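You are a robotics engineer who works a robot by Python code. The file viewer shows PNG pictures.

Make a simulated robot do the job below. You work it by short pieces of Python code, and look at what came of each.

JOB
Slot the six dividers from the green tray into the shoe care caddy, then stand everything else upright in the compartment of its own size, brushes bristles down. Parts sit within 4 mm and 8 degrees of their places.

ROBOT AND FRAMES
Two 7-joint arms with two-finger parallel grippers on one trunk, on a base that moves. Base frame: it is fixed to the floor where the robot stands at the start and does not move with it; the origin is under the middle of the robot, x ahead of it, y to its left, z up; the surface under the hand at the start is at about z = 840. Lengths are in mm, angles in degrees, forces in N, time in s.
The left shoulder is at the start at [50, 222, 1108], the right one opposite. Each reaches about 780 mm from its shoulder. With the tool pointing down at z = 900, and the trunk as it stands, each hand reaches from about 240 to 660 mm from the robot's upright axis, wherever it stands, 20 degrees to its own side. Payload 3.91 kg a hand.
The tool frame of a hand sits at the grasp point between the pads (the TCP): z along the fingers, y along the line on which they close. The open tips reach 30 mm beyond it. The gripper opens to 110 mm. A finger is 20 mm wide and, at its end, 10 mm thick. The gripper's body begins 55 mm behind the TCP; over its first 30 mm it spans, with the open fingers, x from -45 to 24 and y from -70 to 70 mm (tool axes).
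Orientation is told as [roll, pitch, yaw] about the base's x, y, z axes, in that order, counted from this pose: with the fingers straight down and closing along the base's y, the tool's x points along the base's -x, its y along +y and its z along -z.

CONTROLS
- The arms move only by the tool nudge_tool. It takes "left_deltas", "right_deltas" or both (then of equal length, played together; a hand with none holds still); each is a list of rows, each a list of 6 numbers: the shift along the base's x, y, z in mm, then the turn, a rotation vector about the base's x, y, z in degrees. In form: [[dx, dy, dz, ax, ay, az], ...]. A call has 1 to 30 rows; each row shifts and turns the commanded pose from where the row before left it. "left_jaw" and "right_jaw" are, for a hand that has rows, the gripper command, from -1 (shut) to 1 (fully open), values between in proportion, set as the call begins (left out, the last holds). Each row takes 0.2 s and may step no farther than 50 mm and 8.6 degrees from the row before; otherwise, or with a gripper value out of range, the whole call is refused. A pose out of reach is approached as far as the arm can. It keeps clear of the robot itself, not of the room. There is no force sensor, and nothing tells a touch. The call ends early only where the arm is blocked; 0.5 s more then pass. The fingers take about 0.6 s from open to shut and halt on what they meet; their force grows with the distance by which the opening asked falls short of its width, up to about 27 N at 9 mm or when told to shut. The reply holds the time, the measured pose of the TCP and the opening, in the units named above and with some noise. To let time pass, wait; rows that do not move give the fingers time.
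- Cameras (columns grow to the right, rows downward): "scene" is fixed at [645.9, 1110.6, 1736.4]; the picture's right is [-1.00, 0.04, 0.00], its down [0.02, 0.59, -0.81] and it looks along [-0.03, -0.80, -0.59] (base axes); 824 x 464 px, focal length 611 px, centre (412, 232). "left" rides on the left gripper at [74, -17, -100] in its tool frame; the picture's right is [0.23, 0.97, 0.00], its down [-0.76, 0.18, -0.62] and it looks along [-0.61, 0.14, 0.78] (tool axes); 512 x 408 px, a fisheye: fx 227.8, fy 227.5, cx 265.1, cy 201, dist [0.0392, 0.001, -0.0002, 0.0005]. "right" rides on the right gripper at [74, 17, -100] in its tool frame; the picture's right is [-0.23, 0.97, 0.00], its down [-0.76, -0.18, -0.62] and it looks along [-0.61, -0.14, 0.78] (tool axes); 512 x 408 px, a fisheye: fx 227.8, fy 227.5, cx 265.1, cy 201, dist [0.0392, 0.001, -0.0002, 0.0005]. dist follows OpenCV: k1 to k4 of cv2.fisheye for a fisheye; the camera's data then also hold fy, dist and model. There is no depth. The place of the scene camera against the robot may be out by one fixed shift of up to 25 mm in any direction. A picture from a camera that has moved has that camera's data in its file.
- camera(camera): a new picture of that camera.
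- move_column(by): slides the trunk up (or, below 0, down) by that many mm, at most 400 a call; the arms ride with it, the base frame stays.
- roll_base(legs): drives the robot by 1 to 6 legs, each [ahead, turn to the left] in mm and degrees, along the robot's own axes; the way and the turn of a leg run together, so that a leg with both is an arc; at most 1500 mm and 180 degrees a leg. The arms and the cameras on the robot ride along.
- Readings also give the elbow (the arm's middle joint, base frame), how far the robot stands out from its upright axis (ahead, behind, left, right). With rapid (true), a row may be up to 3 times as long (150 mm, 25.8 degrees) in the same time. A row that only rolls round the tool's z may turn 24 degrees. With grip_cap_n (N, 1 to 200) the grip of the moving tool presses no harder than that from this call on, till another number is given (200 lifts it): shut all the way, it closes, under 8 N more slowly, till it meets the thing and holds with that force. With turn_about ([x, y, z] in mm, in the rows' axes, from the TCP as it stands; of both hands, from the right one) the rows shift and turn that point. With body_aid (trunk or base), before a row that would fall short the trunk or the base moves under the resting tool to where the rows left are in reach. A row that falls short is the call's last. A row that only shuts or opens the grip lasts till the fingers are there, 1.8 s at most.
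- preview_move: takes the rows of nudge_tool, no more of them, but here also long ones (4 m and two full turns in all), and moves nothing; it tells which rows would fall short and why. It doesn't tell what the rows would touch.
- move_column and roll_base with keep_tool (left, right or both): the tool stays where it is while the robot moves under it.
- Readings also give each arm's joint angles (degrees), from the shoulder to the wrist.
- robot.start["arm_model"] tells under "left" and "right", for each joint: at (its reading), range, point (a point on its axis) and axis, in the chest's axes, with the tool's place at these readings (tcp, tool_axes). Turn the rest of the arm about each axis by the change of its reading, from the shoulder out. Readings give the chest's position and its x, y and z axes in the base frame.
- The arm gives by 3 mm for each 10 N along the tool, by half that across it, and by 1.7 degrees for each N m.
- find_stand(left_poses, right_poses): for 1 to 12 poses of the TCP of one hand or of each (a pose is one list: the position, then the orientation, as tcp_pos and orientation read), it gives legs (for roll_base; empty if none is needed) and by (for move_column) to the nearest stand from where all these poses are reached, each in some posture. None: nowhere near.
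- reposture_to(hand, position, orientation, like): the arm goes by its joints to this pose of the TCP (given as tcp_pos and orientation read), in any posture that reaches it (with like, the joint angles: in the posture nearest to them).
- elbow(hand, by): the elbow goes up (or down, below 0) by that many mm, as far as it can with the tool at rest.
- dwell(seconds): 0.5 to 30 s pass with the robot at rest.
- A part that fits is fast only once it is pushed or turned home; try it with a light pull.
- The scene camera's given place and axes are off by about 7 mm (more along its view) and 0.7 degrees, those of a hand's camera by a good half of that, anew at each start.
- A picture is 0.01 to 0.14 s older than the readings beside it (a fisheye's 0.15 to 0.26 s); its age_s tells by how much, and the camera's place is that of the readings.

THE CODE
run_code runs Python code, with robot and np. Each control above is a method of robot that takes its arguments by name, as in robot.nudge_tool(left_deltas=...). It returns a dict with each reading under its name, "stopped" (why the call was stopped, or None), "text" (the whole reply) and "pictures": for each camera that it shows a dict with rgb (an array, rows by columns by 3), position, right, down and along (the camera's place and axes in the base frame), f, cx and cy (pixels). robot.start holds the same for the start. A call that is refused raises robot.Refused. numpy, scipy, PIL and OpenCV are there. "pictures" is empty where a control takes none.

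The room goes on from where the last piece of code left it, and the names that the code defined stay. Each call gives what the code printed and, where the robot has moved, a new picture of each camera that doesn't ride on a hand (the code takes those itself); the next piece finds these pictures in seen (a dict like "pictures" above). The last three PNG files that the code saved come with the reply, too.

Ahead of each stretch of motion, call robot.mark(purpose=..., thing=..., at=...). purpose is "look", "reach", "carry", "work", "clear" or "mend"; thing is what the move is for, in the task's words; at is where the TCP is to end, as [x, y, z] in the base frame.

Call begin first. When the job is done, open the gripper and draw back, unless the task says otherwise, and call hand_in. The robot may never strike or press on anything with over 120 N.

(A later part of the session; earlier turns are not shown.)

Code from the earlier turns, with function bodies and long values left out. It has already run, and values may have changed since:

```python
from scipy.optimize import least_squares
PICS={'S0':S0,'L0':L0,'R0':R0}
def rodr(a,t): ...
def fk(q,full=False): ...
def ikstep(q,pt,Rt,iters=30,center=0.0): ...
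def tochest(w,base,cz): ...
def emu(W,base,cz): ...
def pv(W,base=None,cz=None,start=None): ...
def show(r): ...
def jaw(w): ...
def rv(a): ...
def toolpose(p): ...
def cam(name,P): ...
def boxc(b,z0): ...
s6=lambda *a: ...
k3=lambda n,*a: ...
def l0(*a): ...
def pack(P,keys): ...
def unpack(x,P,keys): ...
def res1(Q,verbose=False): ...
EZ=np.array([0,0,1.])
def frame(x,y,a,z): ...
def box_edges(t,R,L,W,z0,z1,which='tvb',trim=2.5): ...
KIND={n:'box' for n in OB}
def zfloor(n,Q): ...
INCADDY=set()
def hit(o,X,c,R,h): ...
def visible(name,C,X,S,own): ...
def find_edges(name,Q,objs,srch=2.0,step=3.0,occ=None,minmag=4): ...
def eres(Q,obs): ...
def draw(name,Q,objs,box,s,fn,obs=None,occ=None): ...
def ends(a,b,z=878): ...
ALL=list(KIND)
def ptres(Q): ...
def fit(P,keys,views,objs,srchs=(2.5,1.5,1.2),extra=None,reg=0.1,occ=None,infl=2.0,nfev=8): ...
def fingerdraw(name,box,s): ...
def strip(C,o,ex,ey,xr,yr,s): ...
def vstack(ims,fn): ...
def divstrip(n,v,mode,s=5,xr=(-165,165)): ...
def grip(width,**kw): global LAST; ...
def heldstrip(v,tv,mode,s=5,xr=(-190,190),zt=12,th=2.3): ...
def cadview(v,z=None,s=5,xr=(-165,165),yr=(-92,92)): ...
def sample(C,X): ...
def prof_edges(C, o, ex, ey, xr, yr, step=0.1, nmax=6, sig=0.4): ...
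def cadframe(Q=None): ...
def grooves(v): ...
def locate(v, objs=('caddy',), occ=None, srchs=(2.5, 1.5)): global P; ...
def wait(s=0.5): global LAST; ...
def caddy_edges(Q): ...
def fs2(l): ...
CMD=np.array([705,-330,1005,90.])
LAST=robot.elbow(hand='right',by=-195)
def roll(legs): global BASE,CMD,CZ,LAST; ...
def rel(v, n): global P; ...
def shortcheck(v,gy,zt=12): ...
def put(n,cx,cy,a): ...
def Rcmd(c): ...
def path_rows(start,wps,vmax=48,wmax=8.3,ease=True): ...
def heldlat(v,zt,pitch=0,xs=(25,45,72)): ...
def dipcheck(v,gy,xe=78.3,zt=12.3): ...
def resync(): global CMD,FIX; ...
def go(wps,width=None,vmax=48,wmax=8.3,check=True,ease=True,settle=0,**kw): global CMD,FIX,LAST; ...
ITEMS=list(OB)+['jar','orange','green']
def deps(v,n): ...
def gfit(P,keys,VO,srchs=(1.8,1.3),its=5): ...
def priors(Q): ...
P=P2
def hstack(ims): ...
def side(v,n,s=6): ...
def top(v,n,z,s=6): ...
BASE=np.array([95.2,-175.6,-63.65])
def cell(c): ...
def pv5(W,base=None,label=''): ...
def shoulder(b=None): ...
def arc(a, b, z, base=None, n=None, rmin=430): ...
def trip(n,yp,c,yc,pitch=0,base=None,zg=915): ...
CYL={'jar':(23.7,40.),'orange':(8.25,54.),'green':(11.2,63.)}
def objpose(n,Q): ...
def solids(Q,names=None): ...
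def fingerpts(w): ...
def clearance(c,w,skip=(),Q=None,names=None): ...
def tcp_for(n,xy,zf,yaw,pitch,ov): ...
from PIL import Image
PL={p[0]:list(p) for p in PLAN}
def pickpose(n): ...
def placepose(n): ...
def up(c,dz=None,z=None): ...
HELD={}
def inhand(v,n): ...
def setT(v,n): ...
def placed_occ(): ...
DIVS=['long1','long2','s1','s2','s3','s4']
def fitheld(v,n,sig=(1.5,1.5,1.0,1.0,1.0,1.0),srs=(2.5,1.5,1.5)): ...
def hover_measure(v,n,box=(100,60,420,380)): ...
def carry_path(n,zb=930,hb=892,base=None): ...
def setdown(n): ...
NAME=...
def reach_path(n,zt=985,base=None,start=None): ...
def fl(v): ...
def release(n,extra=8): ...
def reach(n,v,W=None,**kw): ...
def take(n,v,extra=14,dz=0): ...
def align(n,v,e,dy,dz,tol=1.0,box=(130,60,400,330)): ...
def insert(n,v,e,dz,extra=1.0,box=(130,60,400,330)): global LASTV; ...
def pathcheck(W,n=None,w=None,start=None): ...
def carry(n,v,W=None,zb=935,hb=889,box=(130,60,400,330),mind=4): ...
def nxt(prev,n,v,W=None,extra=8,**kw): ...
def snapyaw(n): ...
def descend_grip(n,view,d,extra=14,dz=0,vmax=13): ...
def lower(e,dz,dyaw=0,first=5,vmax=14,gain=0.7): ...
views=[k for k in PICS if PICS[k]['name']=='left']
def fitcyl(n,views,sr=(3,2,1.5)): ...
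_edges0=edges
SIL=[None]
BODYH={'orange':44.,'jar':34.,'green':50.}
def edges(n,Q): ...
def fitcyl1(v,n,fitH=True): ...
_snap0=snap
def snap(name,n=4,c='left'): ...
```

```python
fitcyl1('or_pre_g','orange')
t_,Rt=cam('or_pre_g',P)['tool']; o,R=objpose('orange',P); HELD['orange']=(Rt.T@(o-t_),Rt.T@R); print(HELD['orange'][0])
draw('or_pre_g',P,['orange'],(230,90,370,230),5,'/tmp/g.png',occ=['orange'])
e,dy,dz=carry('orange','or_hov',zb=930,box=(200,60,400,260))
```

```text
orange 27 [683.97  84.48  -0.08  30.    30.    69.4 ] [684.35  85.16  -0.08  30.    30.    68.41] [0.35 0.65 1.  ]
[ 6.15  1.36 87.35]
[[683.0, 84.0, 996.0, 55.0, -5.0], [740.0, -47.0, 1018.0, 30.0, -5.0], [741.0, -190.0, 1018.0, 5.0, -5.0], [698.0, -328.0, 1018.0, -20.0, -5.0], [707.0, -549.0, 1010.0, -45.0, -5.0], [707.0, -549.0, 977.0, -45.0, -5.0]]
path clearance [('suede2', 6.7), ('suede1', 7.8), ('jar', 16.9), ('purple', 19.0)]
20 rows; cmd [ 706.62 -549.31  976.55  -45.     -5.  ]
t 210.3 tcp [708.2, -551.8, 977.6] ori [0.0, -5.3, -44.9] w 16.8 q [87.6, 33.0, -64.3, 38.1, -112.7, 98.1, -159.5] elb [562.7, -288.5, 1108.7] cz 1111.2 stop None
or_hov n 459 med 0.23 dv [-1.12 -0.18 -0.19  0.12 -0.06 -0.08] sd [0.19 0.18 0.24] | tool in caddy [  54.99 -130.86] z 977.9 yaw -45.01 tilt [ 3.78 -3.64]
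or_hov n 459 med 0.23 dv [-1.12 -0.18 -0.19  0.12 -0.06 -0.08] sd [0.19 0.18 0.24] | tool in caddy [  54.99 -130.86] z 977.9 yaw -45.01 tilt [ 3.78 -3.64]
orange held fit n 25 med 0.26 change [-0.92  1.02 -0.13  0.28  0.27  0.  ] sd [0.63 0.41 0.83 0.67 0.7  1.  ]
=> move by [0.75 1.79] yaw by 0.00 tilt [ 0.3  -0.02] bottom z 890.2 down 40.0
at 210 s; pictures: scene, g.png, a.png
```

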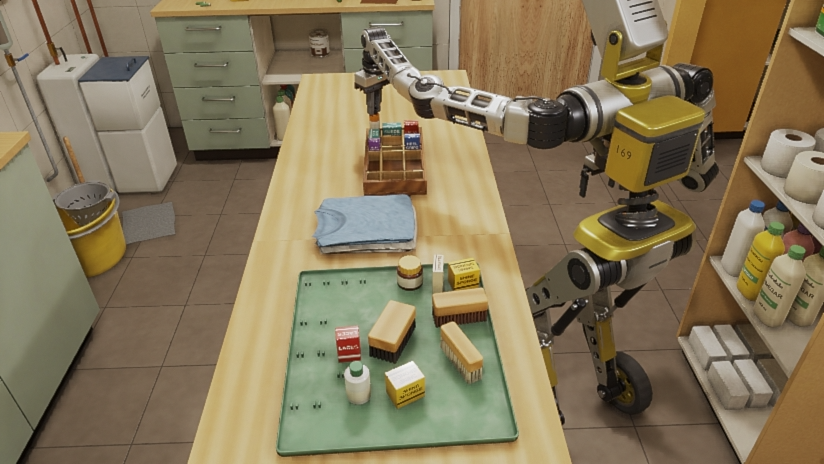

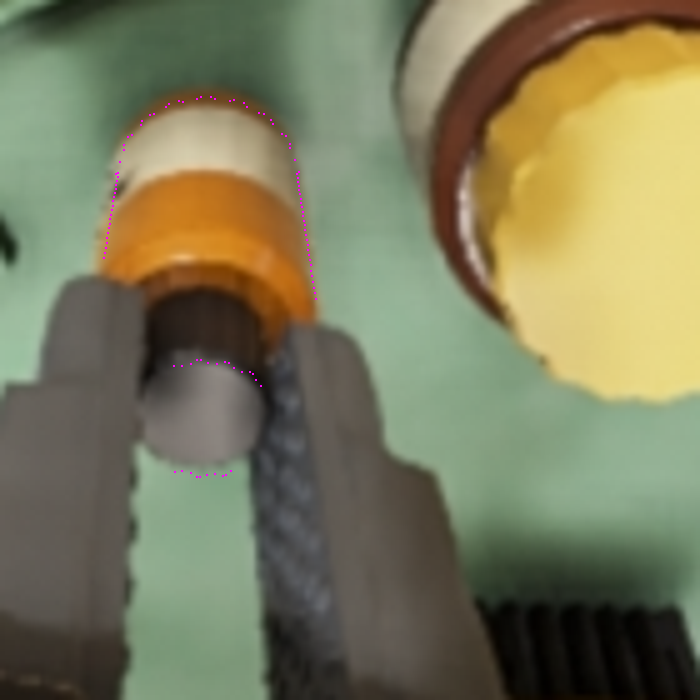

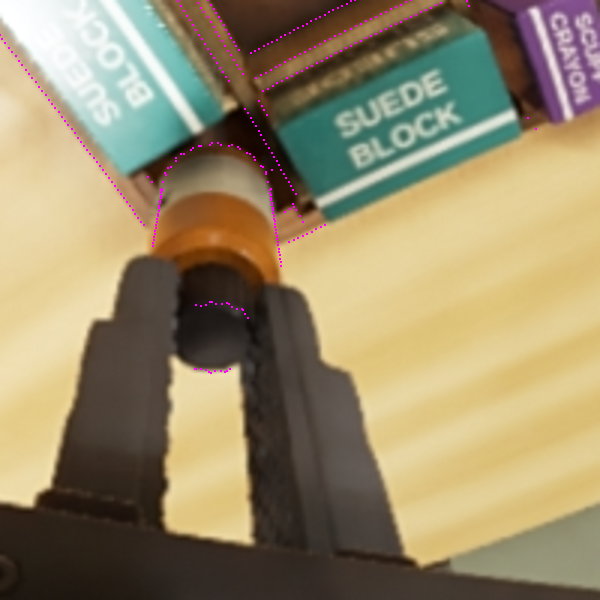

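```python
im=draw('or_hov',P,['caddy']+DIVS+['orange'],(235,90,315,200),9,None,occ=placed_occ()+['orange'])
p=PICS['or_hov']; g=(255*(p['rgb']/255.)**0.6).astype(np.uint8)
im2=Image.fromarray(g).crop((235,90,315,200)).resize(im.size,Image.BICUBIC)
o=Image.new('RGB',(im.size[0]*2,im.size[1])); o.paste(im,(0,0)); o.paste(im2,(im.size[0],0)); o.save('/tmp/a.png')
```

```text
at 210 s; pictures: a.png
```

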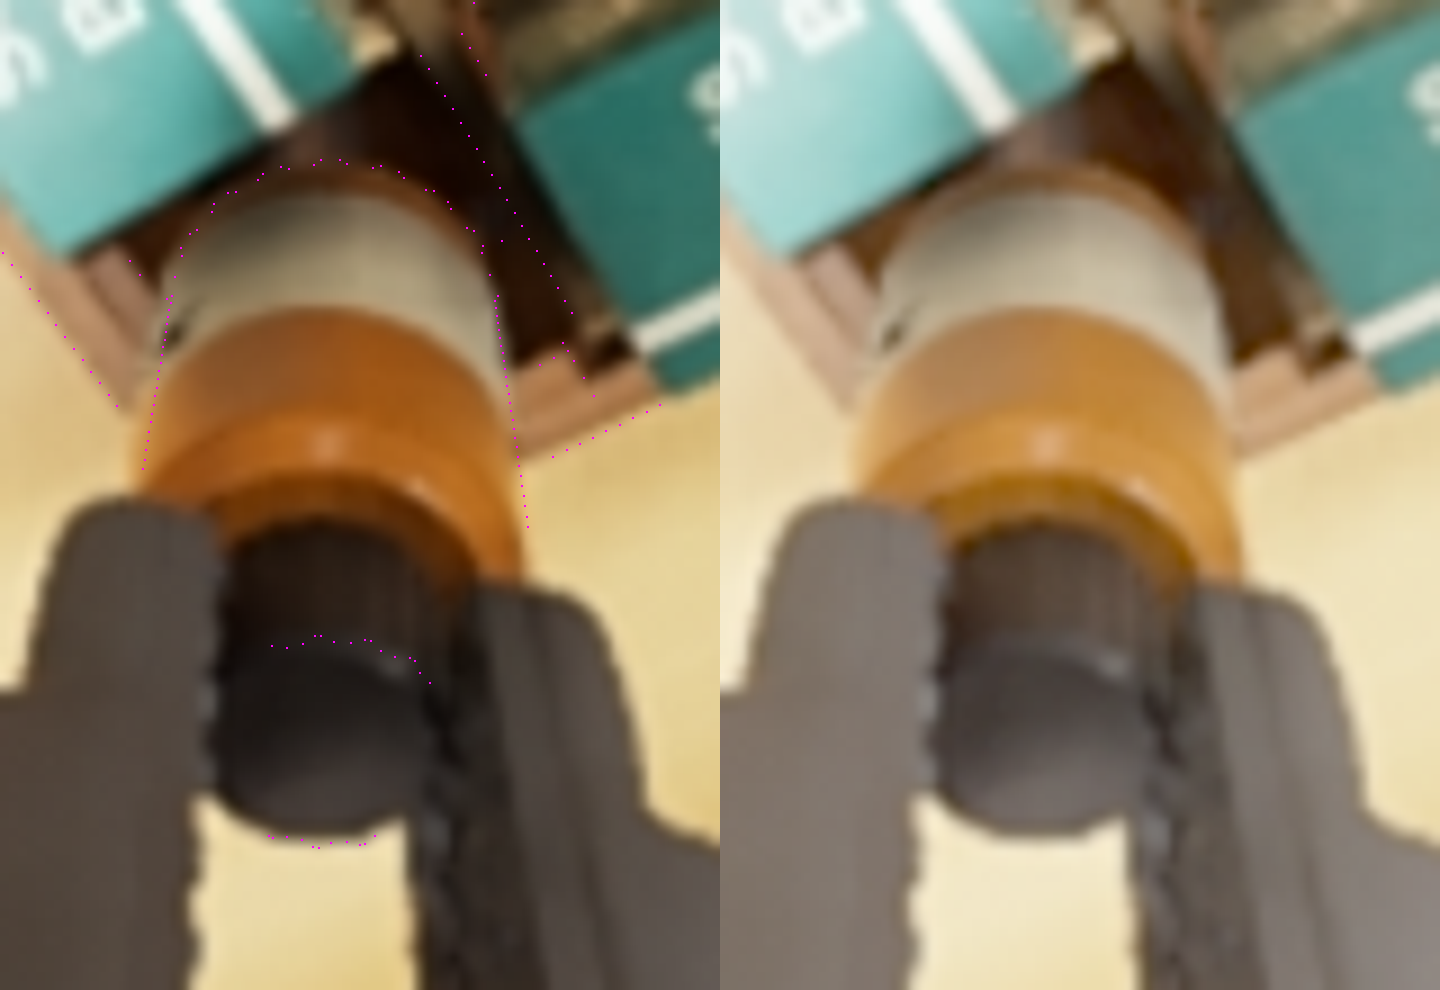

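```python
HELD['orange']=(np.array([7.1,0.7,87.35]),HELD['orange'][1])
e=np.array([0.9,2.5])
e,dy,dz=align('orange','or_hov',e,dy,dz,tol=1.1,box=(200,60,400,260))
print(clearance(np.r_[cam(list(PICS)[-1],P)['tool'][0]-[0,0,dz],CMD[3:]],16.8,skip=['orange']))
e,dy,dz=insert('orange','or_dn',e,dz,extra=0.3,box=(200,60,400,260))
```

```text
3 rows; cmd [ 707.39 -547.19  973.55  -45.     -5.  ]
t 211.0 tcp [708.3, -547.4, 975.0] ori [-0.2, -5.3, -44.9] w 16.8 q [87.0, 33.8, -64.2, 39.3, -112.5, 98.0, -159.1] elb [565.5, -283.8, 1105.0] cz 1111.2 stop None
or_hov_c0 n 466 med 0.22 dv [-0.45 -0.61 -0.47  0.11 -0.08 -0.1 ] sd [0.19 0.18 0.23] | tool in caddy [  56.44 -128.13] z 975.2 yaw -44.99 tilt [ 3.7 -3.7]
or_hov_c0 n 467 med 0.22 dv [-0.45 -0.61 -0.47  0.11 -0.08 -0.1 ] sd [0.19 0.18 0.23] | tool in caddy [  56.44 -128.13] z 975.2 yaw -44.99 tilt [ 3.7 -3.7]
orange held fit n 25 med 0.19 change [ 0.32  0.88  0.03  0.14  0.03 -0.  ] sd [0.6  0.4  0.83 0.65 0.68 1.  ]
=> move by [-0.7 -0.9] yaw by 0.00 tilt [ 0.1  -0.19] bottom z 887.6 down 37.3
[('suede2', 4.0), ('suede1', 5.5), ('caddy', 24.3)]
6 rows; cmd [ 707.04 -547.64  935.94  -45.     -5.  ]
t 212.3 tcp [707.9, -548.9, 939.3] ori [0.1, -5.4, -44.9] w 16.8 q [82.8, 34.7, -64.5, 41.2, -112.2, 94.3, -158.0] elb [568.1, -281.0, 1086.9] cz 1111.3 stop None
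or_dn n 424 med 0.23 dv [-1.12  0.34 -1.16  0.13 -0.06 -0.01] sd [0.14 0.12 0.22] | tool in caddy [  55.12 -128.2 ] z 938.2 yaw -44.94 tilt [ 3.96 -3.67]
or_dn n 423 med 0.23 dv [-1.12  0.34 -1.16  0.13 -0.06 -0.01] sd [0.14 0.12 0.22] | tool in caddy [  55.12 -128.2 ] z 938.2 yaw -44.94 tilt [ 3.96 -3.67]
orange held fit n 12 med 0.22 change [ 0.46  0.83  0.06  0.1  -0.17 -0.  ] sd [1.28 0.89 0.88 0.85 0.98 1.  ]
=> move by [ 0.09 -0.82] yaw by 0.00 tilt [ 0.08 -0.63] bottom z 850.7 down 0.4
at 212 s; pictures: scene, a.png
```

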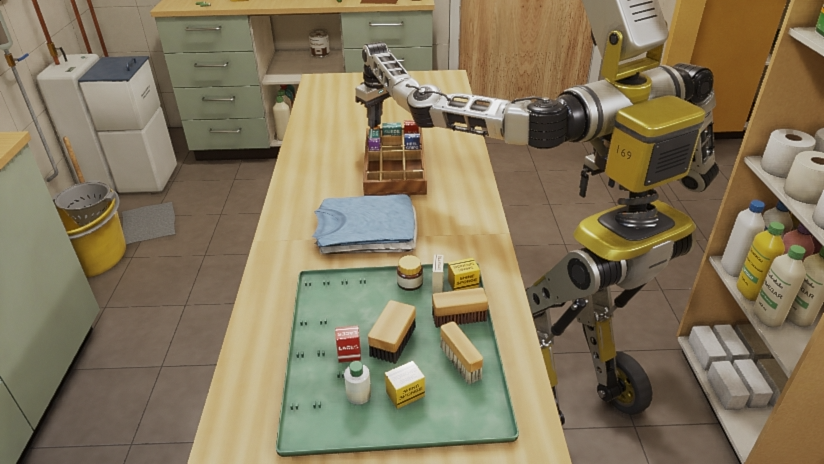

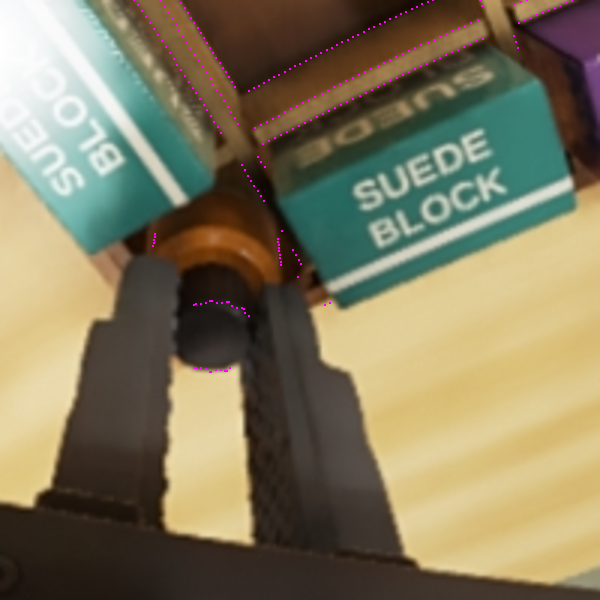

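```python
print(LAST['stands out'], LAST['right_elbow'], LAST.get('right_tcp_pos'))
M=np.array([76.6,-138,-46.65])
def trip2(n,base,yaw0=0):
    g=pickpose(n); q=placepose(n); A=np.array([680,-330,990,yaw0,0]); pre=up(g,z=g[2]+36); a=up(g,z=g[2]+68); b=up(q,z=q[2]+72)
    return pv5([A]+arc(A,pre,985,base)+[up(pre,dz=14),g,a]+arc(a,b,b[2]+8,base)+[b,q],base,n+str(PL[n][1:]))
for n in ['brownbrush','narrowbrush','sponge1','jar','bigbrush','wax','sponge2','laces2','green']: trip2(n,M)
Q=dict(P); INC0=set(INCADDY)
P['sponge1_bak']=P['sponge1'].copy()
Q['T_sponge1']=np.r_[cell('A4'),P['zc'][0],0,0,90]; Q['T_orange']=np.r_[cell('C5'),P['zc'][0],0,0,0]
del P['sponge1_bak']
for yaw in (-55,-45,-35,-25):
  for pit in (0,-6,-12):
    for off in (0,2):
        c=tcp_for('jar',cell('B4'),P['zc'][0],yaw,pit,11); c[:2]+=off*(rv([0,0,yaw])@[-1,0,0])[:2]
        print(yaw,pit,off,clearance(c,47.5,skip=['jar'],Q=Q),clearance(c,53,skip=['jar'],Q=Q))
```

```text
[649.0, 293.0, 445.0, 396.0] [-191.1, -345.2, 835.6] [3.8, -555.7, 680.2]
brownbrush['A2', 7.7, 90, 0, 42, 14] every row is in reach
narrowbrush['C2', 115.8, 90, 0, 30, 14] every row is in reach
sponge1['A4', 14.2, 90, 0, 42, 12] every row is in reach
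jar['B4', 45, -45, -12, 47.5, 11] every row is in reach
bigbrush['B2', 156.5, 0, 0, 106, 14] every row is in reach
wax['B3', 83.5, 0, 0, 20, 8] every row is in reach
sponge2['B1', 117.4, 90, 0, 56, 12] every row is in reach
laces2['C1', 95.4, 90, 0, 30, 10.5] every row is in reach
green['A1', 45, 45, -15, 22.5, 11] every row is in reach
-55 0 0 [('sponge1', 2.1), ('suede1', 3.0), ('suede2', 8.4)] [('sponge1', -0.2), ('suede1', 0.8), ('suede2', 6.9)]
-55 0 2 [('sponge1', 0.9), ('suede1', 4.2), ('laces1', 9.7)] [('sponge1', -1.3), ('suede1', 1.9), ('laces1', 7.3)]
-55 -6 0 [('sponge1', 2.0), ('suede1', 2.7), ('suede2', 8.0)] [('sponge1', -0.1), ('suede1', 0.5), ('suede2', 6.4)]
-55 -6 2 [('sponge1', 0.9), ('suede1', 3.9), ('suede2', 9.6)] [('sponge1', -1.3), ('suede1', 1.6), ('laces1', 8.0)]
-55 -12 0 [('sponge1', 1.9), ('suede1', 2.5), ('suede2', 7.7)] [('sponge1', -0.3), ('suede1', 0.3), ('suede2', 6.1)]
-55 -12 2 [('sponge1', 0.8), ('suede1', 3.7), ('suede2', 9.3)] [('sponge1', -1.2), ('suede1', 1.4), ('suede2', 7.7)]
-45 0 0 [('sponge1', 4.6), ('suede2', 5.0), ('suede1', 5.5)] [('sponge1', 2.6), ('suede2', 3.0), ('suede1', 3.6)]
-45 0 2 [('sponge1', 3.1), ('suede2', 6.4), ('suede1', 7.0)] [('sponge1', 1.2), ('suede2', 4.4), ('suede1', 5.0)]
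-45 -6 0 [('sponge1', 4.5), ('suede2', 4.6), ('suede1', 5.2)] [('sponge1', 2.5), ('suede2', 2.7), ('suede1', 3.2)]
-45 -6 2 [('sponge1', 3.0), ('suede2', 6.0), ('suede1', 6.6)] [('sponge1', 1.1), ('suede2', 4.1), ('suede1', 4.7)]
-45 -12 0 [('suede2', 4.3), ('sponge1', 4.4), ('suede1', 4.9)] [('suede2', 2.4), ('sponge1', 2.5), ('suede1', 3.0)]
-45 -12 2 [('sponge1', 3.0), ('suede2', 5.7), ('suede1', 6.3)] [('sponge1', 1.1), ('suede2', 3.8), ('suede1', 4.4)]
-35 0 0 [('suede2', 2.5), ('sponge1', 8.0), ('suede1', 9.0)] [('suede2', 0.2), ('sponge1', 6.4), ('laces1', 7.0)]
-35 0 2 [('suede2', 3.6), ('sponge1', 6.4), ('laces1', 9.1)] [('suede2', 1.4), ('sponge1', 4.8), ('laces1', 6.8)]
-35 -6 0 [('suede2', 2.2), ('sponge1', 7.9), ('suede1', 8.6)] [('suede2', -0.1), ('laces1', 6.3), ('sponge1', 6.3)]
-35 -6 2 [('suede2', 3.3), ('sponge1', 6.3), ('laces1', 8.8)] [('suede2', 1.1), ('sponge1', 4.7), ('laces1', 6.4)]
-35 -12 0 [('suede2', 1.9), ('sponge1', 7.6), ('suede1', 8.2)] [('suede2', -0.3), ('laces1', 5.8), ('sponge1', 6.1)]
-35 -12 2 [('suede2', 3.1), ('sponge1', 6.0), ('laces1', 8.7)] [('suede2', 0.8), ('sponge1', 4.5), ('laces1', 6.1)]
-25 0 0 [('suede2', 1.0), ('laces1', 9.7), ('purple', 11.3)] [('suede2', -1.5), ('laces1', 8.4), ('purple', 10.1)]
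-25 0 2 [('suede2', 1.8), ('laces1', 8.4), ('sponge1', 10.5)] [('suede2', -0.6), ('laces1', 6.9), ('sponge1', 9.3)]
-25 -6 0 [('suede2', 0.8), ('laces1', 8.0), ('sponge1', 12.2)] [('suede2', -1.7), ('laces1', 6.4), ('sponge1', 11.1)]
-25 -6 2 [('suede2', 1.6), ('laces1', 6.9), ('sponge1', 10.4)] [('suede2', -0.9), ('laces1', 5.0), ('sponge1', 9.2)]
-25 -12 0 [('suede2', 0.6), ('laces1', 6.7), ('sponge1', 11.8)] [('suede2', -1.9), ('laces1', 4.6), ('sponge1', 10.7)]
-25 -12 2 [('suede2', 1.5), ('laces1', 5.9), ('sponge1', 10.0)] [('suede2', -1.0), ('laces1', 3.4), ('sponge1', 8.8)]
at 212 s; pictures: scene
```

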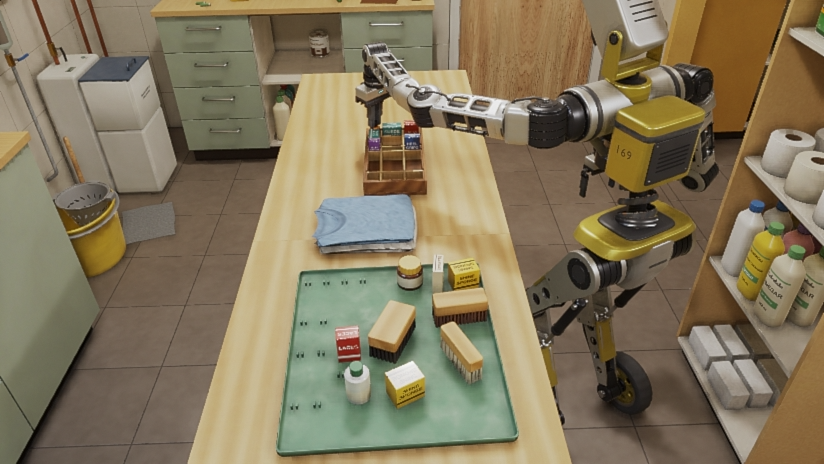

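```python
W=[up(CMD,dz=32),[700,-470,990,-35,0]]
assert pv5(W)
release('orange',extra=7)
pathcheck(W,None,23.5)
robot.mark(purpose='clear',thing=NAME['orange'],at=[700.,-470.,990.])
go(W)
robot.mark(purpose='reach',thing=NAME['brownbrush'],at=fl(pickpose('brownbrush')))
roll([[-42,0],[0,17]]); resync(); print(BASE,CMD)
for n in ['brownbrush','narrowbrush','sponge1','jar','bigbrush','wax','sponge2','laces2','green']: trip2(n,None)
```

```text
every row is in reach
release clearance [('suede2', 2.4), ('suede1', 3.7), ('caddy', 24.3)]
t 212.9 tcp [707.6, -548.7, 936.2] ori [0.2, -5.0, -44.9] w 23.6 q [82.8, 34.3, -64.7, 40.5, -112.4, 94.4, -158.2] elb [564.6, -283.9, 1087.3] cz 1111.2 stop None
path clearance [('suede2', 0.3), ('orange', 1.2), ('suede1', 2.7), ('purple', 50.2)]
4 rows; cmd [ 700. -470.  990.  -35.   -0.]
t 214.2 tcp [702.0, -472.3, 990.8] ori [-0.1, 0.0, -34.9] w 23.6 q [83.4, 48.6, -61.4, 60.7, -106.0, 108.0, -142.8] elb [597.5, -212.2, 1098.1] cz 1111.2 stop None
base [  81.6  -139.    -46.56] stands out [583.0, 293.0, 502.0, 396.0] relb [-145.7, -388.6, 836.9]
t 216.1 tcp [744.1, -244.0, 991.4] ori [0.0, 0.0, -17.9] w 23.6 q [83.4, 48.6, -61.4, 60.8, -105.9, 108.2, -142.8] elb [566.9, -26.6, 1097.4] cz 1112.0 stop None
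[  81.6  -139.    -46.56] [ 744.1 -244.   991.4  -17.9    0. ]
brownbrush['A2', 7.7, 90, 0, 42, 14] every row is in reach
narrowbrush['C2', 115.8, 90, 0, 30, 14] every row is in reach
sponge1['A4', 14.2, 90, 0, 42, 12] every row is in reach
jar['B4', 45, -45, -12, 47.5, 11] every row is in reach
bigbrush['B2', 156.5, 0, 0, 106, 14] every row is in reach
wax['B3', 83.5, 0, 0, 20, 8] every row is in reach
sponge2['B1', 117.4, 90, 0, 56, 12] every row is in reach
laces2['C1', 95.4, 90, 0, 30, 10.5] every row is in reach
green['A1', 45, 45, -15, 22.5, 11] every row is in reach
at 216 s; pictures: scene
```

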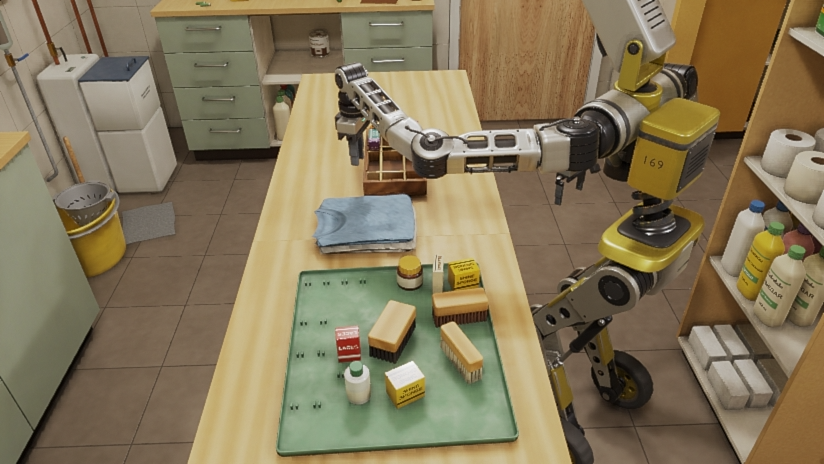

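```python
def reach(n,v,W=None,width=None,**kw):
    W=W or reach_path(n,**kw); print(np.round(W).tolist())
    robot.mark(purpose='reach',thing=NAME[n],at=fl(pickpose(n)))
    go(W,settle=2,width=width); snap(v)
    if KIND[n]=='cyl': fitcyl1(v,n); d=None
    else: d=rel(v,n)
    draw(v,P,[k for k in ITEMS if k not in INCADDY],(100,40,420,360),3,'/tmp/a.png',occ=ALL); return d
W=reach_path('brownbrush')[1:]
pathcheck(W,None,56)
d=reach('brownbrush','bb_pre',W,width=56)
```

```text
path clearance [('brownbrush', 25.1), ('wax', 37.3), ('narrowbrush', 39.1), ('sponge1', 45.5)]
[[702.0, -87.0, 985.0, -12.0, 0.0], [699.0, 38.0, 985.0, -5.0, 0.0], [622.0, 138.0, 985.0, 1.0, 0.0], [527.0, 201.0, 968.0, 8.0, 0.0], [527.0, 201.0, 952.0, 8.0, 0.0]]
15 rows; cmd [526.74 200.68 952.     7.7    0.  ]
t 219.2 tcp [523.8, 199.5, 951.5] ori [0.0, -0.1, 7.9] w 55.7 q [80.9, 146.0, -83.2, 117.4, -82.5, 87.9, -153.8] elb [245.4, 272.7, 1147.5] cz 1110.3 stop None
brownbrush n 134 med 0.18 was [526.74 200.68   7.74] now [525.65 199.53   8.  ] sd [0.13 0.09 0.18] | obj - tool [ 0.7  -0.27] tool z 952.1 yaw 7.91
at 219 s; pictures: scene, a.png
```

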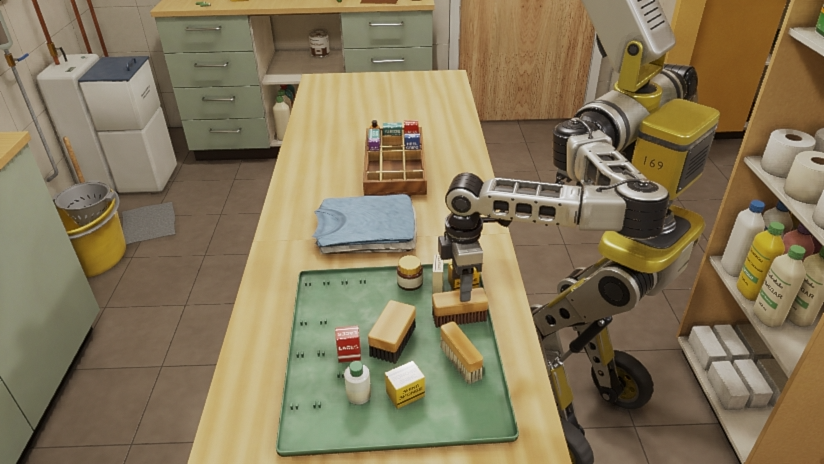

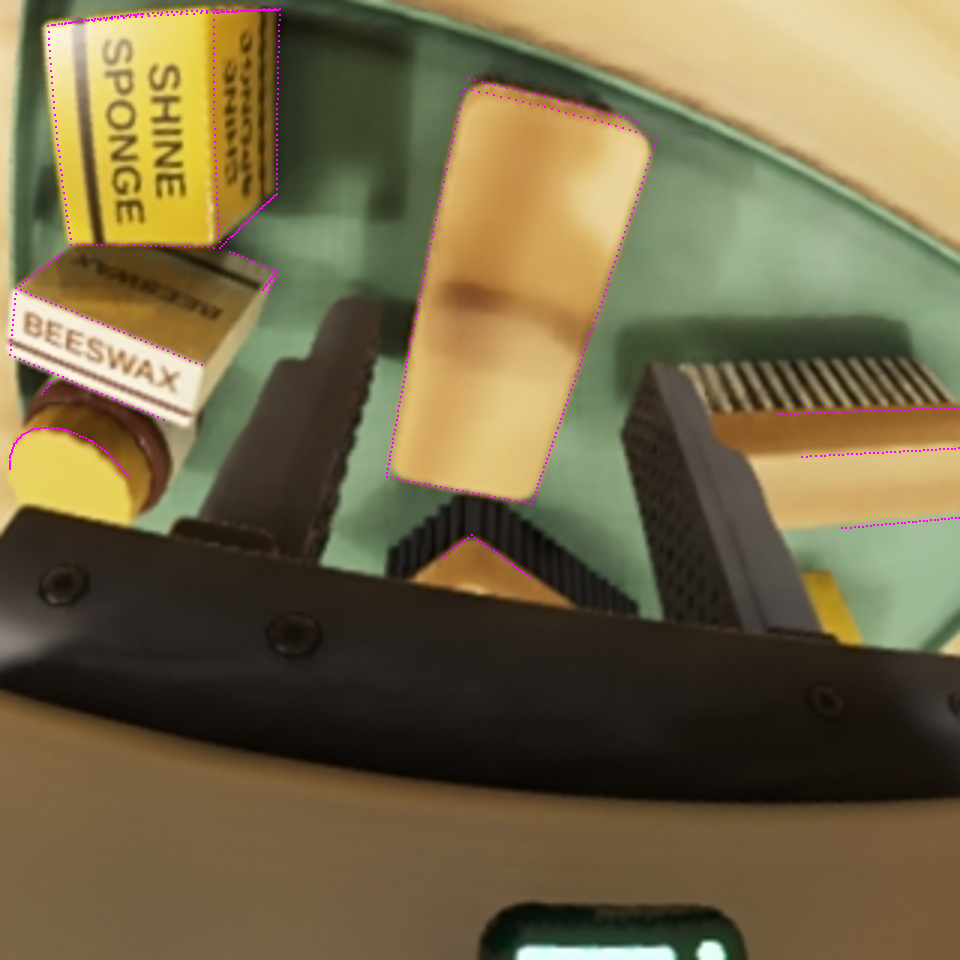

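```python
PL['brownbrush'][6]=16; PL['narrowbrush'][6]=16; PL['bigbrush'][6]=16
take('brownbrush','bb_pre')
e,dy,dz=carry('brownbrush','bb_hov',zb=930,box=(130,20,420,330))
```

```text
clearance [('narrowbrush', 24.3), ('wax', 26.3), ('sponge1', 29.5)] target [527.44 200.41 911.65   7.7    0.  ]
5 rows; cmd [527.44 200.41 911.65   7.7    0.  ]
t 220.6 tcp [528.2, 200.7, 910.7] ori [0.0, 0.0, 7.9] w 55.7 q [83.1, 144.9, -91.5, 117.3, -87.5, 82.6, -153.4] elb [252.2, 274.1, 1134.7] cz 1111.2 stop None
t 221.6 tcp [528.4, 200.7, 910.6] ori [0.1, 0.0, 7.9] w 42.3 q [83.1, 144.8, -91.5, 117.2, -87.5, 82.6, -153.4] elb [252.2, 274.1, 1134.7] cz 1111.2 stop None
brownbrush n 95 med 0.25 was [525.65 199.53   8.  ] now [526.69 200.59   7.6 ] sd [0.1  0.12 0.2 ] | obj - tool [-0.98 -0.09] tool z 910.8 yaw 7.93
in hand [ 0.93  0.04 67.95]
[[527.0, 200.0, 976.0, 8.0, 0.0], [611.0, 124.0, 998.0, 24.0, 0.0], [669.0, 18.0, 998.0, 41.0, 0.0], [691.0, -111.0, 998.0, 57.0, 0.0], [650.0, -237.0, 998.0, 74.0, 0.0], [601.0, -380.0, 990.0, 90.0, 0.0], [601.0, -380.0, 957.0, 90.0, 0.0]]
path clearance [('heel', 8.0), ('wax', 19.3), ('bigbrush', 30.6), ('jar', 31.7)]
20 rows; cmd [ 600.53 -379.91  956.95   90.      0.  ]
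t 225.7 tcp [599.3, -379.2, 957.7] ori [0.0, -0.1, 90.0] w 42.3 q [86.8, 36.2, -78.2, 76.6, -94.7, 99.1, -3.7] elb [563.8, -95.3, 1104.3] cz 1113.6 stop None
bb_hov n 593 med 0.23 dv [-0.63 -0.85 -0.02 -0.01 -0.03  0.11] sd [0.16 0.15 0.2 ] | tool in caddy [-52.79  42.65] z 957.9 yaw 90.13 tilt [-0.05  0.02]
bb_hov n 592 med 0.23 dv [-0.62 -0.86 -0.02 -0.01 -0.03  0.11] sd [0.16 0.15 0.2 ] | tool in caddy [-52.78  42.65] z 957.9 yaw 90.13 tilt [-0.05  0.02]
brownbrush held fit n 91 med 0.10 change [-0.09 -0.18 -0.19 -0.08 -0.08 -0.3 ] sd [0.89 0.35 0.67 0.38 0.95 0.28]
=> move by [ 1.93 -1.35] yaw by 0.17 tilt [-0.07 -0.04] bottom z 889.8 down 39.5
at 226 s; pictures: scene, g.png, a.png
```

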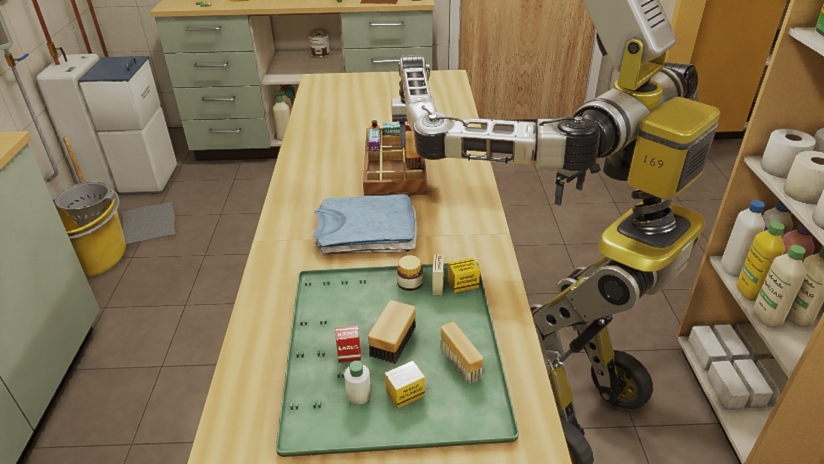

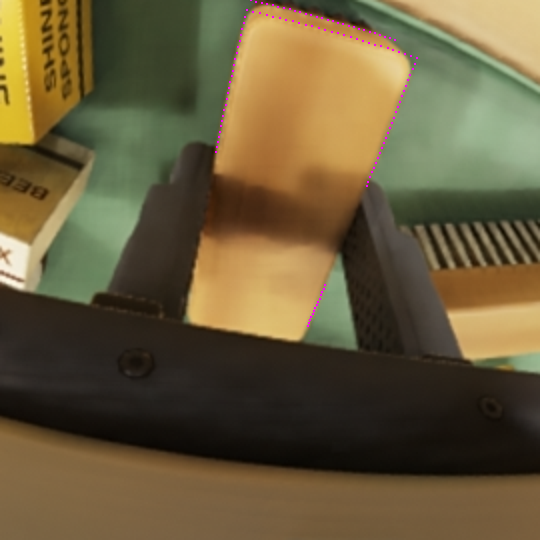

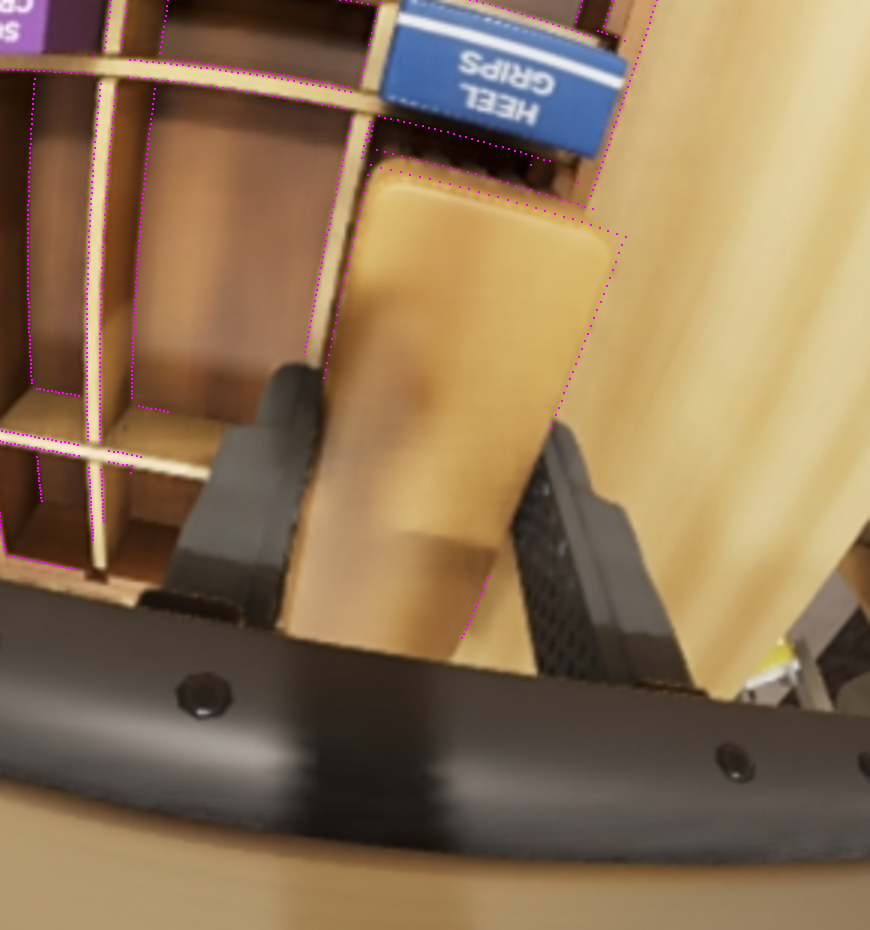

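```python
BB=(130,0,420,330)
e,dy,dz=align('brownbrush','bb_hov',e,dy,dz,tol=1.1,box=BB)
e,dy,dz=insert('brownbrush','bb_dn',e,dz,extra=0.3,box=BB)
```

```text
3 rows; cmd [ 602.17 -381.05  953.95   90.      0.  ]
t 226.4 tcp [600.5, -379.2, 953.7] ori [0.0, -0.1, 89.9] w 42.3 q [86.6, 35.8, -78.3, 75.8, -95.0, 98.7, -4.2] elb [562.3, -97.1, 1103.8] cz 1113.6 stop None
bb_hov_c0 n 591 med 0.23 dv [-0.19 -0.17  0.53 -0.02 -0.01  0.11] sd [0.16 0.15 0.2 ] | tool in caddy [-50.65  41.91] z 954.0 yaw 90.05 tilt [0.03 0.02]
bb_hov_c0 n 590 med 0.23 dv [-0.2  -0.18  0.53 -0.02 -0.01  0.11] sd [0.16 0.15 0.2 ] | tool in caddy [-50.65  41.9 ] z 954.0 yaw 90.05 tilt [0.03 0.02]
brownbrush held fit n 87 med 0.12 change [-0.18 -0.36 -0.16 -0.23  0.   -0.06] sd [0.91 0.34 0.7  0.37 0.95 0.32]
=> move by [-0.21 -0.44] yaw by 0.01 tilt [-0.21 -0.03] bottom z 885.8 down 35.6
6 rows; cmd [ 602.07 -381.27  918.06   90.      0.  ]
t 227.7 tcp [602.8, -379.2, 920.2] ori [-0.1, -0.1, 90.0] w 42.3 q [83.1, 35.9, -79.5, 75.7, -97.0, 94.9, -4.6] elb [562.3, -97.5, 1086.0] cz 1113.7 stop None
bb_dn n 560 med 0.21 dv [-0.48 -0.01 -0.77  0.   -0.06  0.03] sd [0.1  0.1  0.15] | tool in caddy [-49.    41.53] z 918.9 yaw 90.09 tilt [0.11 0.03]
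bb_dn n 560 med 0.21 dv [-0.48 -0.01 -0.77  0.   -0.06  0.03] sd [0.1  0.1  0.15] | tool in caddy [-49.    41.53] z 918.9 yaw 90.09 tilt [0.11 0.03]
brownbrush held fit n 97 med 0.13 change [-0.09 -0.16 -0.39 -0.18 -0.12 -0.11] sd [0.87 0.35 0.54 0.37 0.93 0.21]
=> move by [-2.04 -0.28] yaw by 0.02 tilt [-0.15 -0.23] bottom z 850.6 down 0.3
at 228 s; pictures: scene, a.png
```

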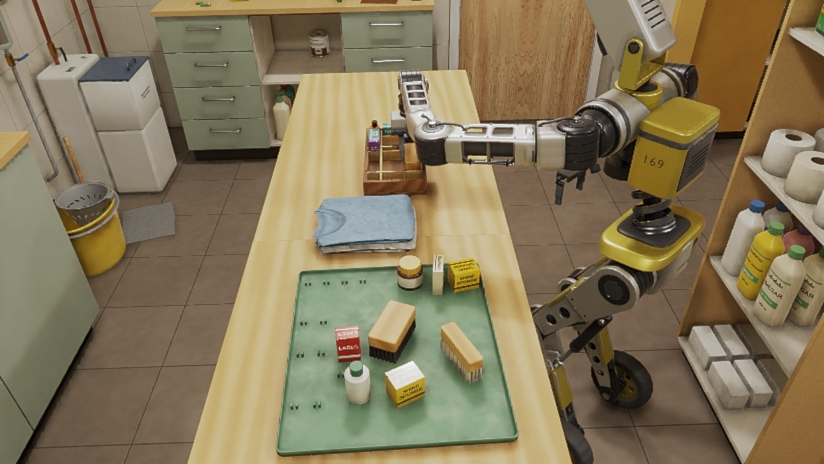

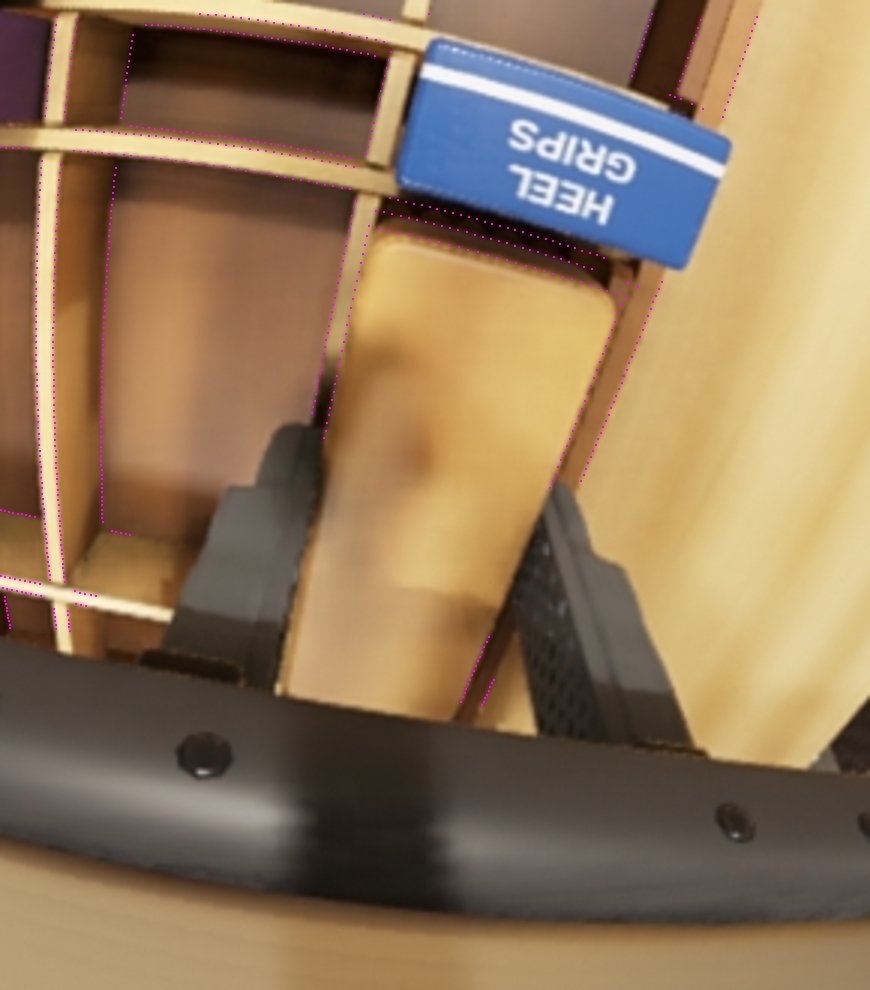

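```python
d=nxt('brownbrush','narrowbrush','nb_pre')
```

```text
narrowbrush every row is in reach
release clearance [('caddy', 5.1), ('long1', 8.9), ('s3', 44.3)]
t 228.3 tcp [602.8, -380.4, 917.7] ori [-0.1, -0.1, 90.0] w 50.2 q [83.1, 36.0, -79.6, 75.8, -97.1, 94.8, -4.5] elb [559.1, -96.7, 1083.9] cz 1113.6 stop None
path clearance [('brownbrush', 3.2), ('narrowbrush', 26.2), ('heel', 48.9), ('bigbrush', 55.5)]
[[602.0, -381.0, 962.0, 90.0, 0.0], [658.0, -222.0, 985.0, 95.0, 0.0], [704.0, -79.0, 985.0, 100.0, 0.0], [697.0, 72.0, 985.0, 105.0, 0.0], [638.0, 211.0, 985.0, 111.0, 0.0], [535.0, 320.0, 968.0, 116.0, 0.0], [535.0, 320.0, 952.0, 116.0, 0.0]]
21 rows; cmd [535.17 319.93 952.   115.8    0.  ]
t 232.6 tcp [536.2, 320.1, 950.7] ori [0.0, 0.2, 115.7] w 50.2 q [88.8, 144.5, -84.6, 92.8, -88.6, 94.6, -69.3] elb [251.2, 271.7, 1116.3] cz 1111.1 stop None
narrowbrush n 114 med 0.27 was [535.17 319.93 -64.2 ] now [535.79 319.99 -64.4 ] sd [0.15 0.26 0.2 ] | obj - tool [-0.34 -0.08] tool z 950.9 yaw 115.77
at 233 s; pictures: scene, a.png
```

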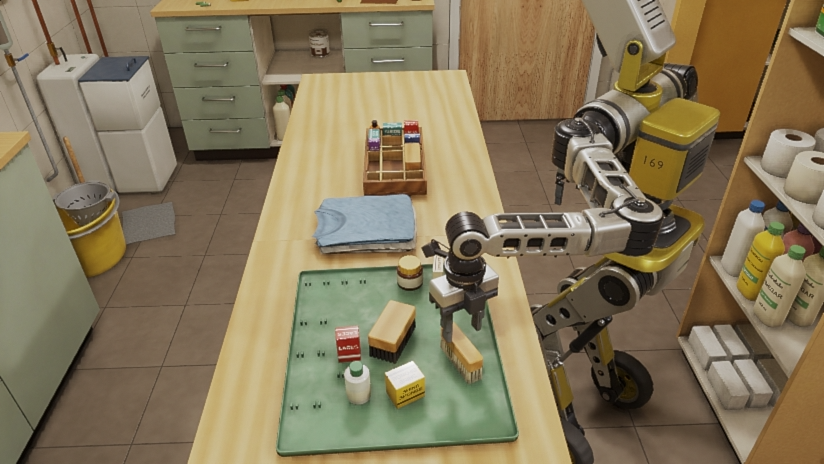

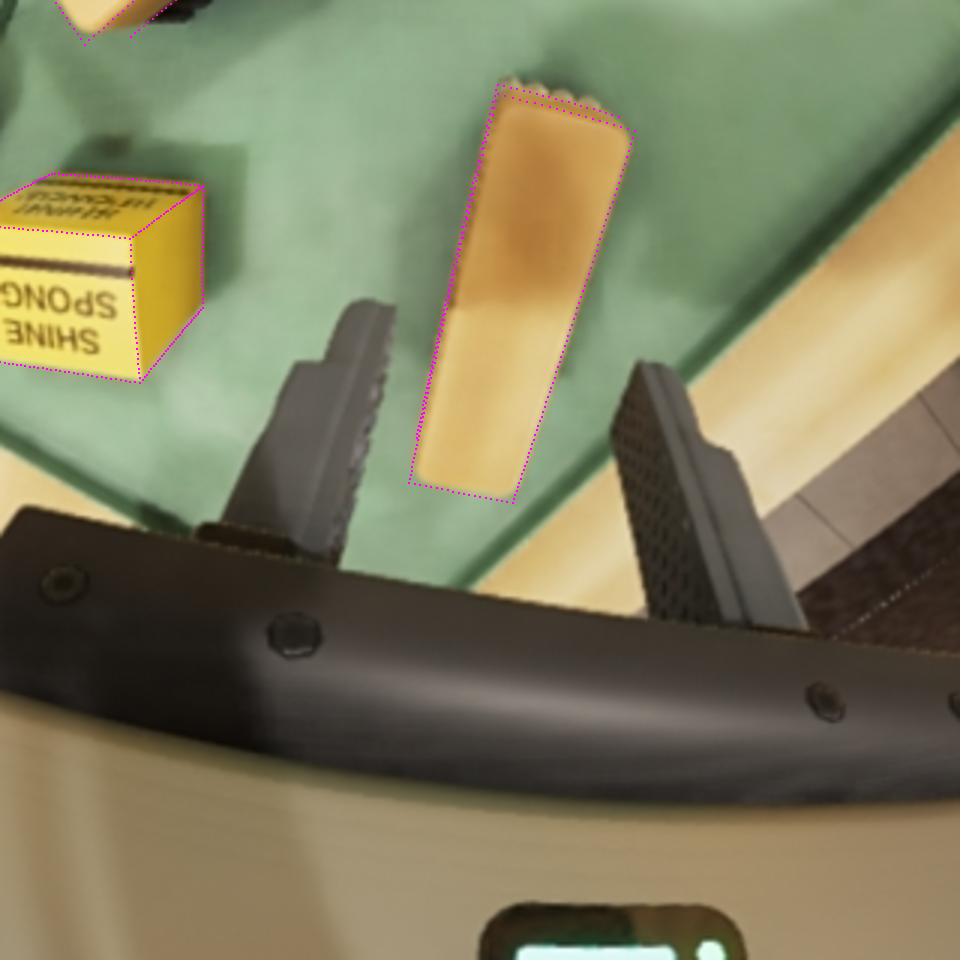

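```python
take('narrowbrush','nb_pre',extra=18)
e,dy,dz=carry('narrowbrush','nb_hov',zb=930,box=BB)
```

```text
clearance [('sponge2', 56.5), ('bigbrush', 74.9), ('green', 123.3)] target [534.83 319.85 912.75 115.8    0.  ]
5 rows; cmd [534.83 319.85 912.75 115.8    0.  ]
t 233.9 tcp [534.6, 320.5, 912.0] ori [0.1, 0.1, 115.7] w 48.2 q [91.3, 144.7, -91.4, 93.0, -90.9, 89.4, -69.5] elb [249.7, 275.6, 1105.3] cz 1111.1 stop None
t 234.5 tcp [534.7, 320.6, 912.2] ori [0.0, 0.1, 115.7] w 29.9 q [91.3, 144.7, -91.4, 93.0, -90.9, 89.4, -69.5] elb [249.7, 275.6, 1105.3] cz 1111.1 stop None
narrowbrush n 77 med 0.30 was [535.79 319.99 -64.4 ] now [535.58 319.96 -64.04] sd [0.15 0.18 0.21] | obj - tool [ 0.64 -1.2 ] tool z 912.0 yaw 115.67
in hand [ 1.21 -0.02 69.23]
[[535.0, 320.0, 977.0, 116.0, 0.0], [631.0, 221.0, 999.0, 111.0, 0.0], [691.0, 96.0, 999.0, 105.0, 0.0], [707.0, -42.0, 999.0, 100.0, 0.0], [678.0, -177.0, 999.0, 95.0, 0.0], [709.0, -380.0, 991.0, 90.0, 0.0], [709.0, -380.0, 958.0, 90.0, 0.0]]
path clearance [('purple', 8.5), ('bigbrush', 27.9), ('suede1', 35.0), ('jar', 39.9)]
22 rows; cmd [ 708.73 -379.69  958.23   90.      0.  ]
t 239.0 tcp [709.2, -379.2, 955.3] ori [0.0, 0.0, 90.0] w 29.9 q [88.0, 25.9, -72.6, 39.7, -104.1, 99.1, -31.1] elb [543.1, -146.3, 1103.1] cz 1108.7 stop None
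nb_hov n 372 med 0.13 dv [-1.1  -0.52  0.2   0.08 -0.03  0.05] sd [0.16 0.16 0.27] | tool in caddy [56.6  41.94] z 956.2 yaw 90.08 tilt [0.14 0.09]
nb_hov n 394 med 0.13 dv [-1.08 -0.52  0.21  0.08 -0.03  0.05] sd [0.15 0.16 0.26] | tool in caddy [56.62 41.94] z 956.2 yaw 90.08 tilt [0.14 0.09]
narrowbrush held fit n 78 med 0.18 change [-0.22 -0.87  1.86 -0.52  0.61  0.27] sd [0.91 0.48 0.64 0.55 0.97 0.23]
=> move by [0.64 0.24] yaw by -0.35 tilt [-0.43  0.47] bottom z 888.8 down 38.6
at 239 s; pictures: scene, g.png, a.png
```

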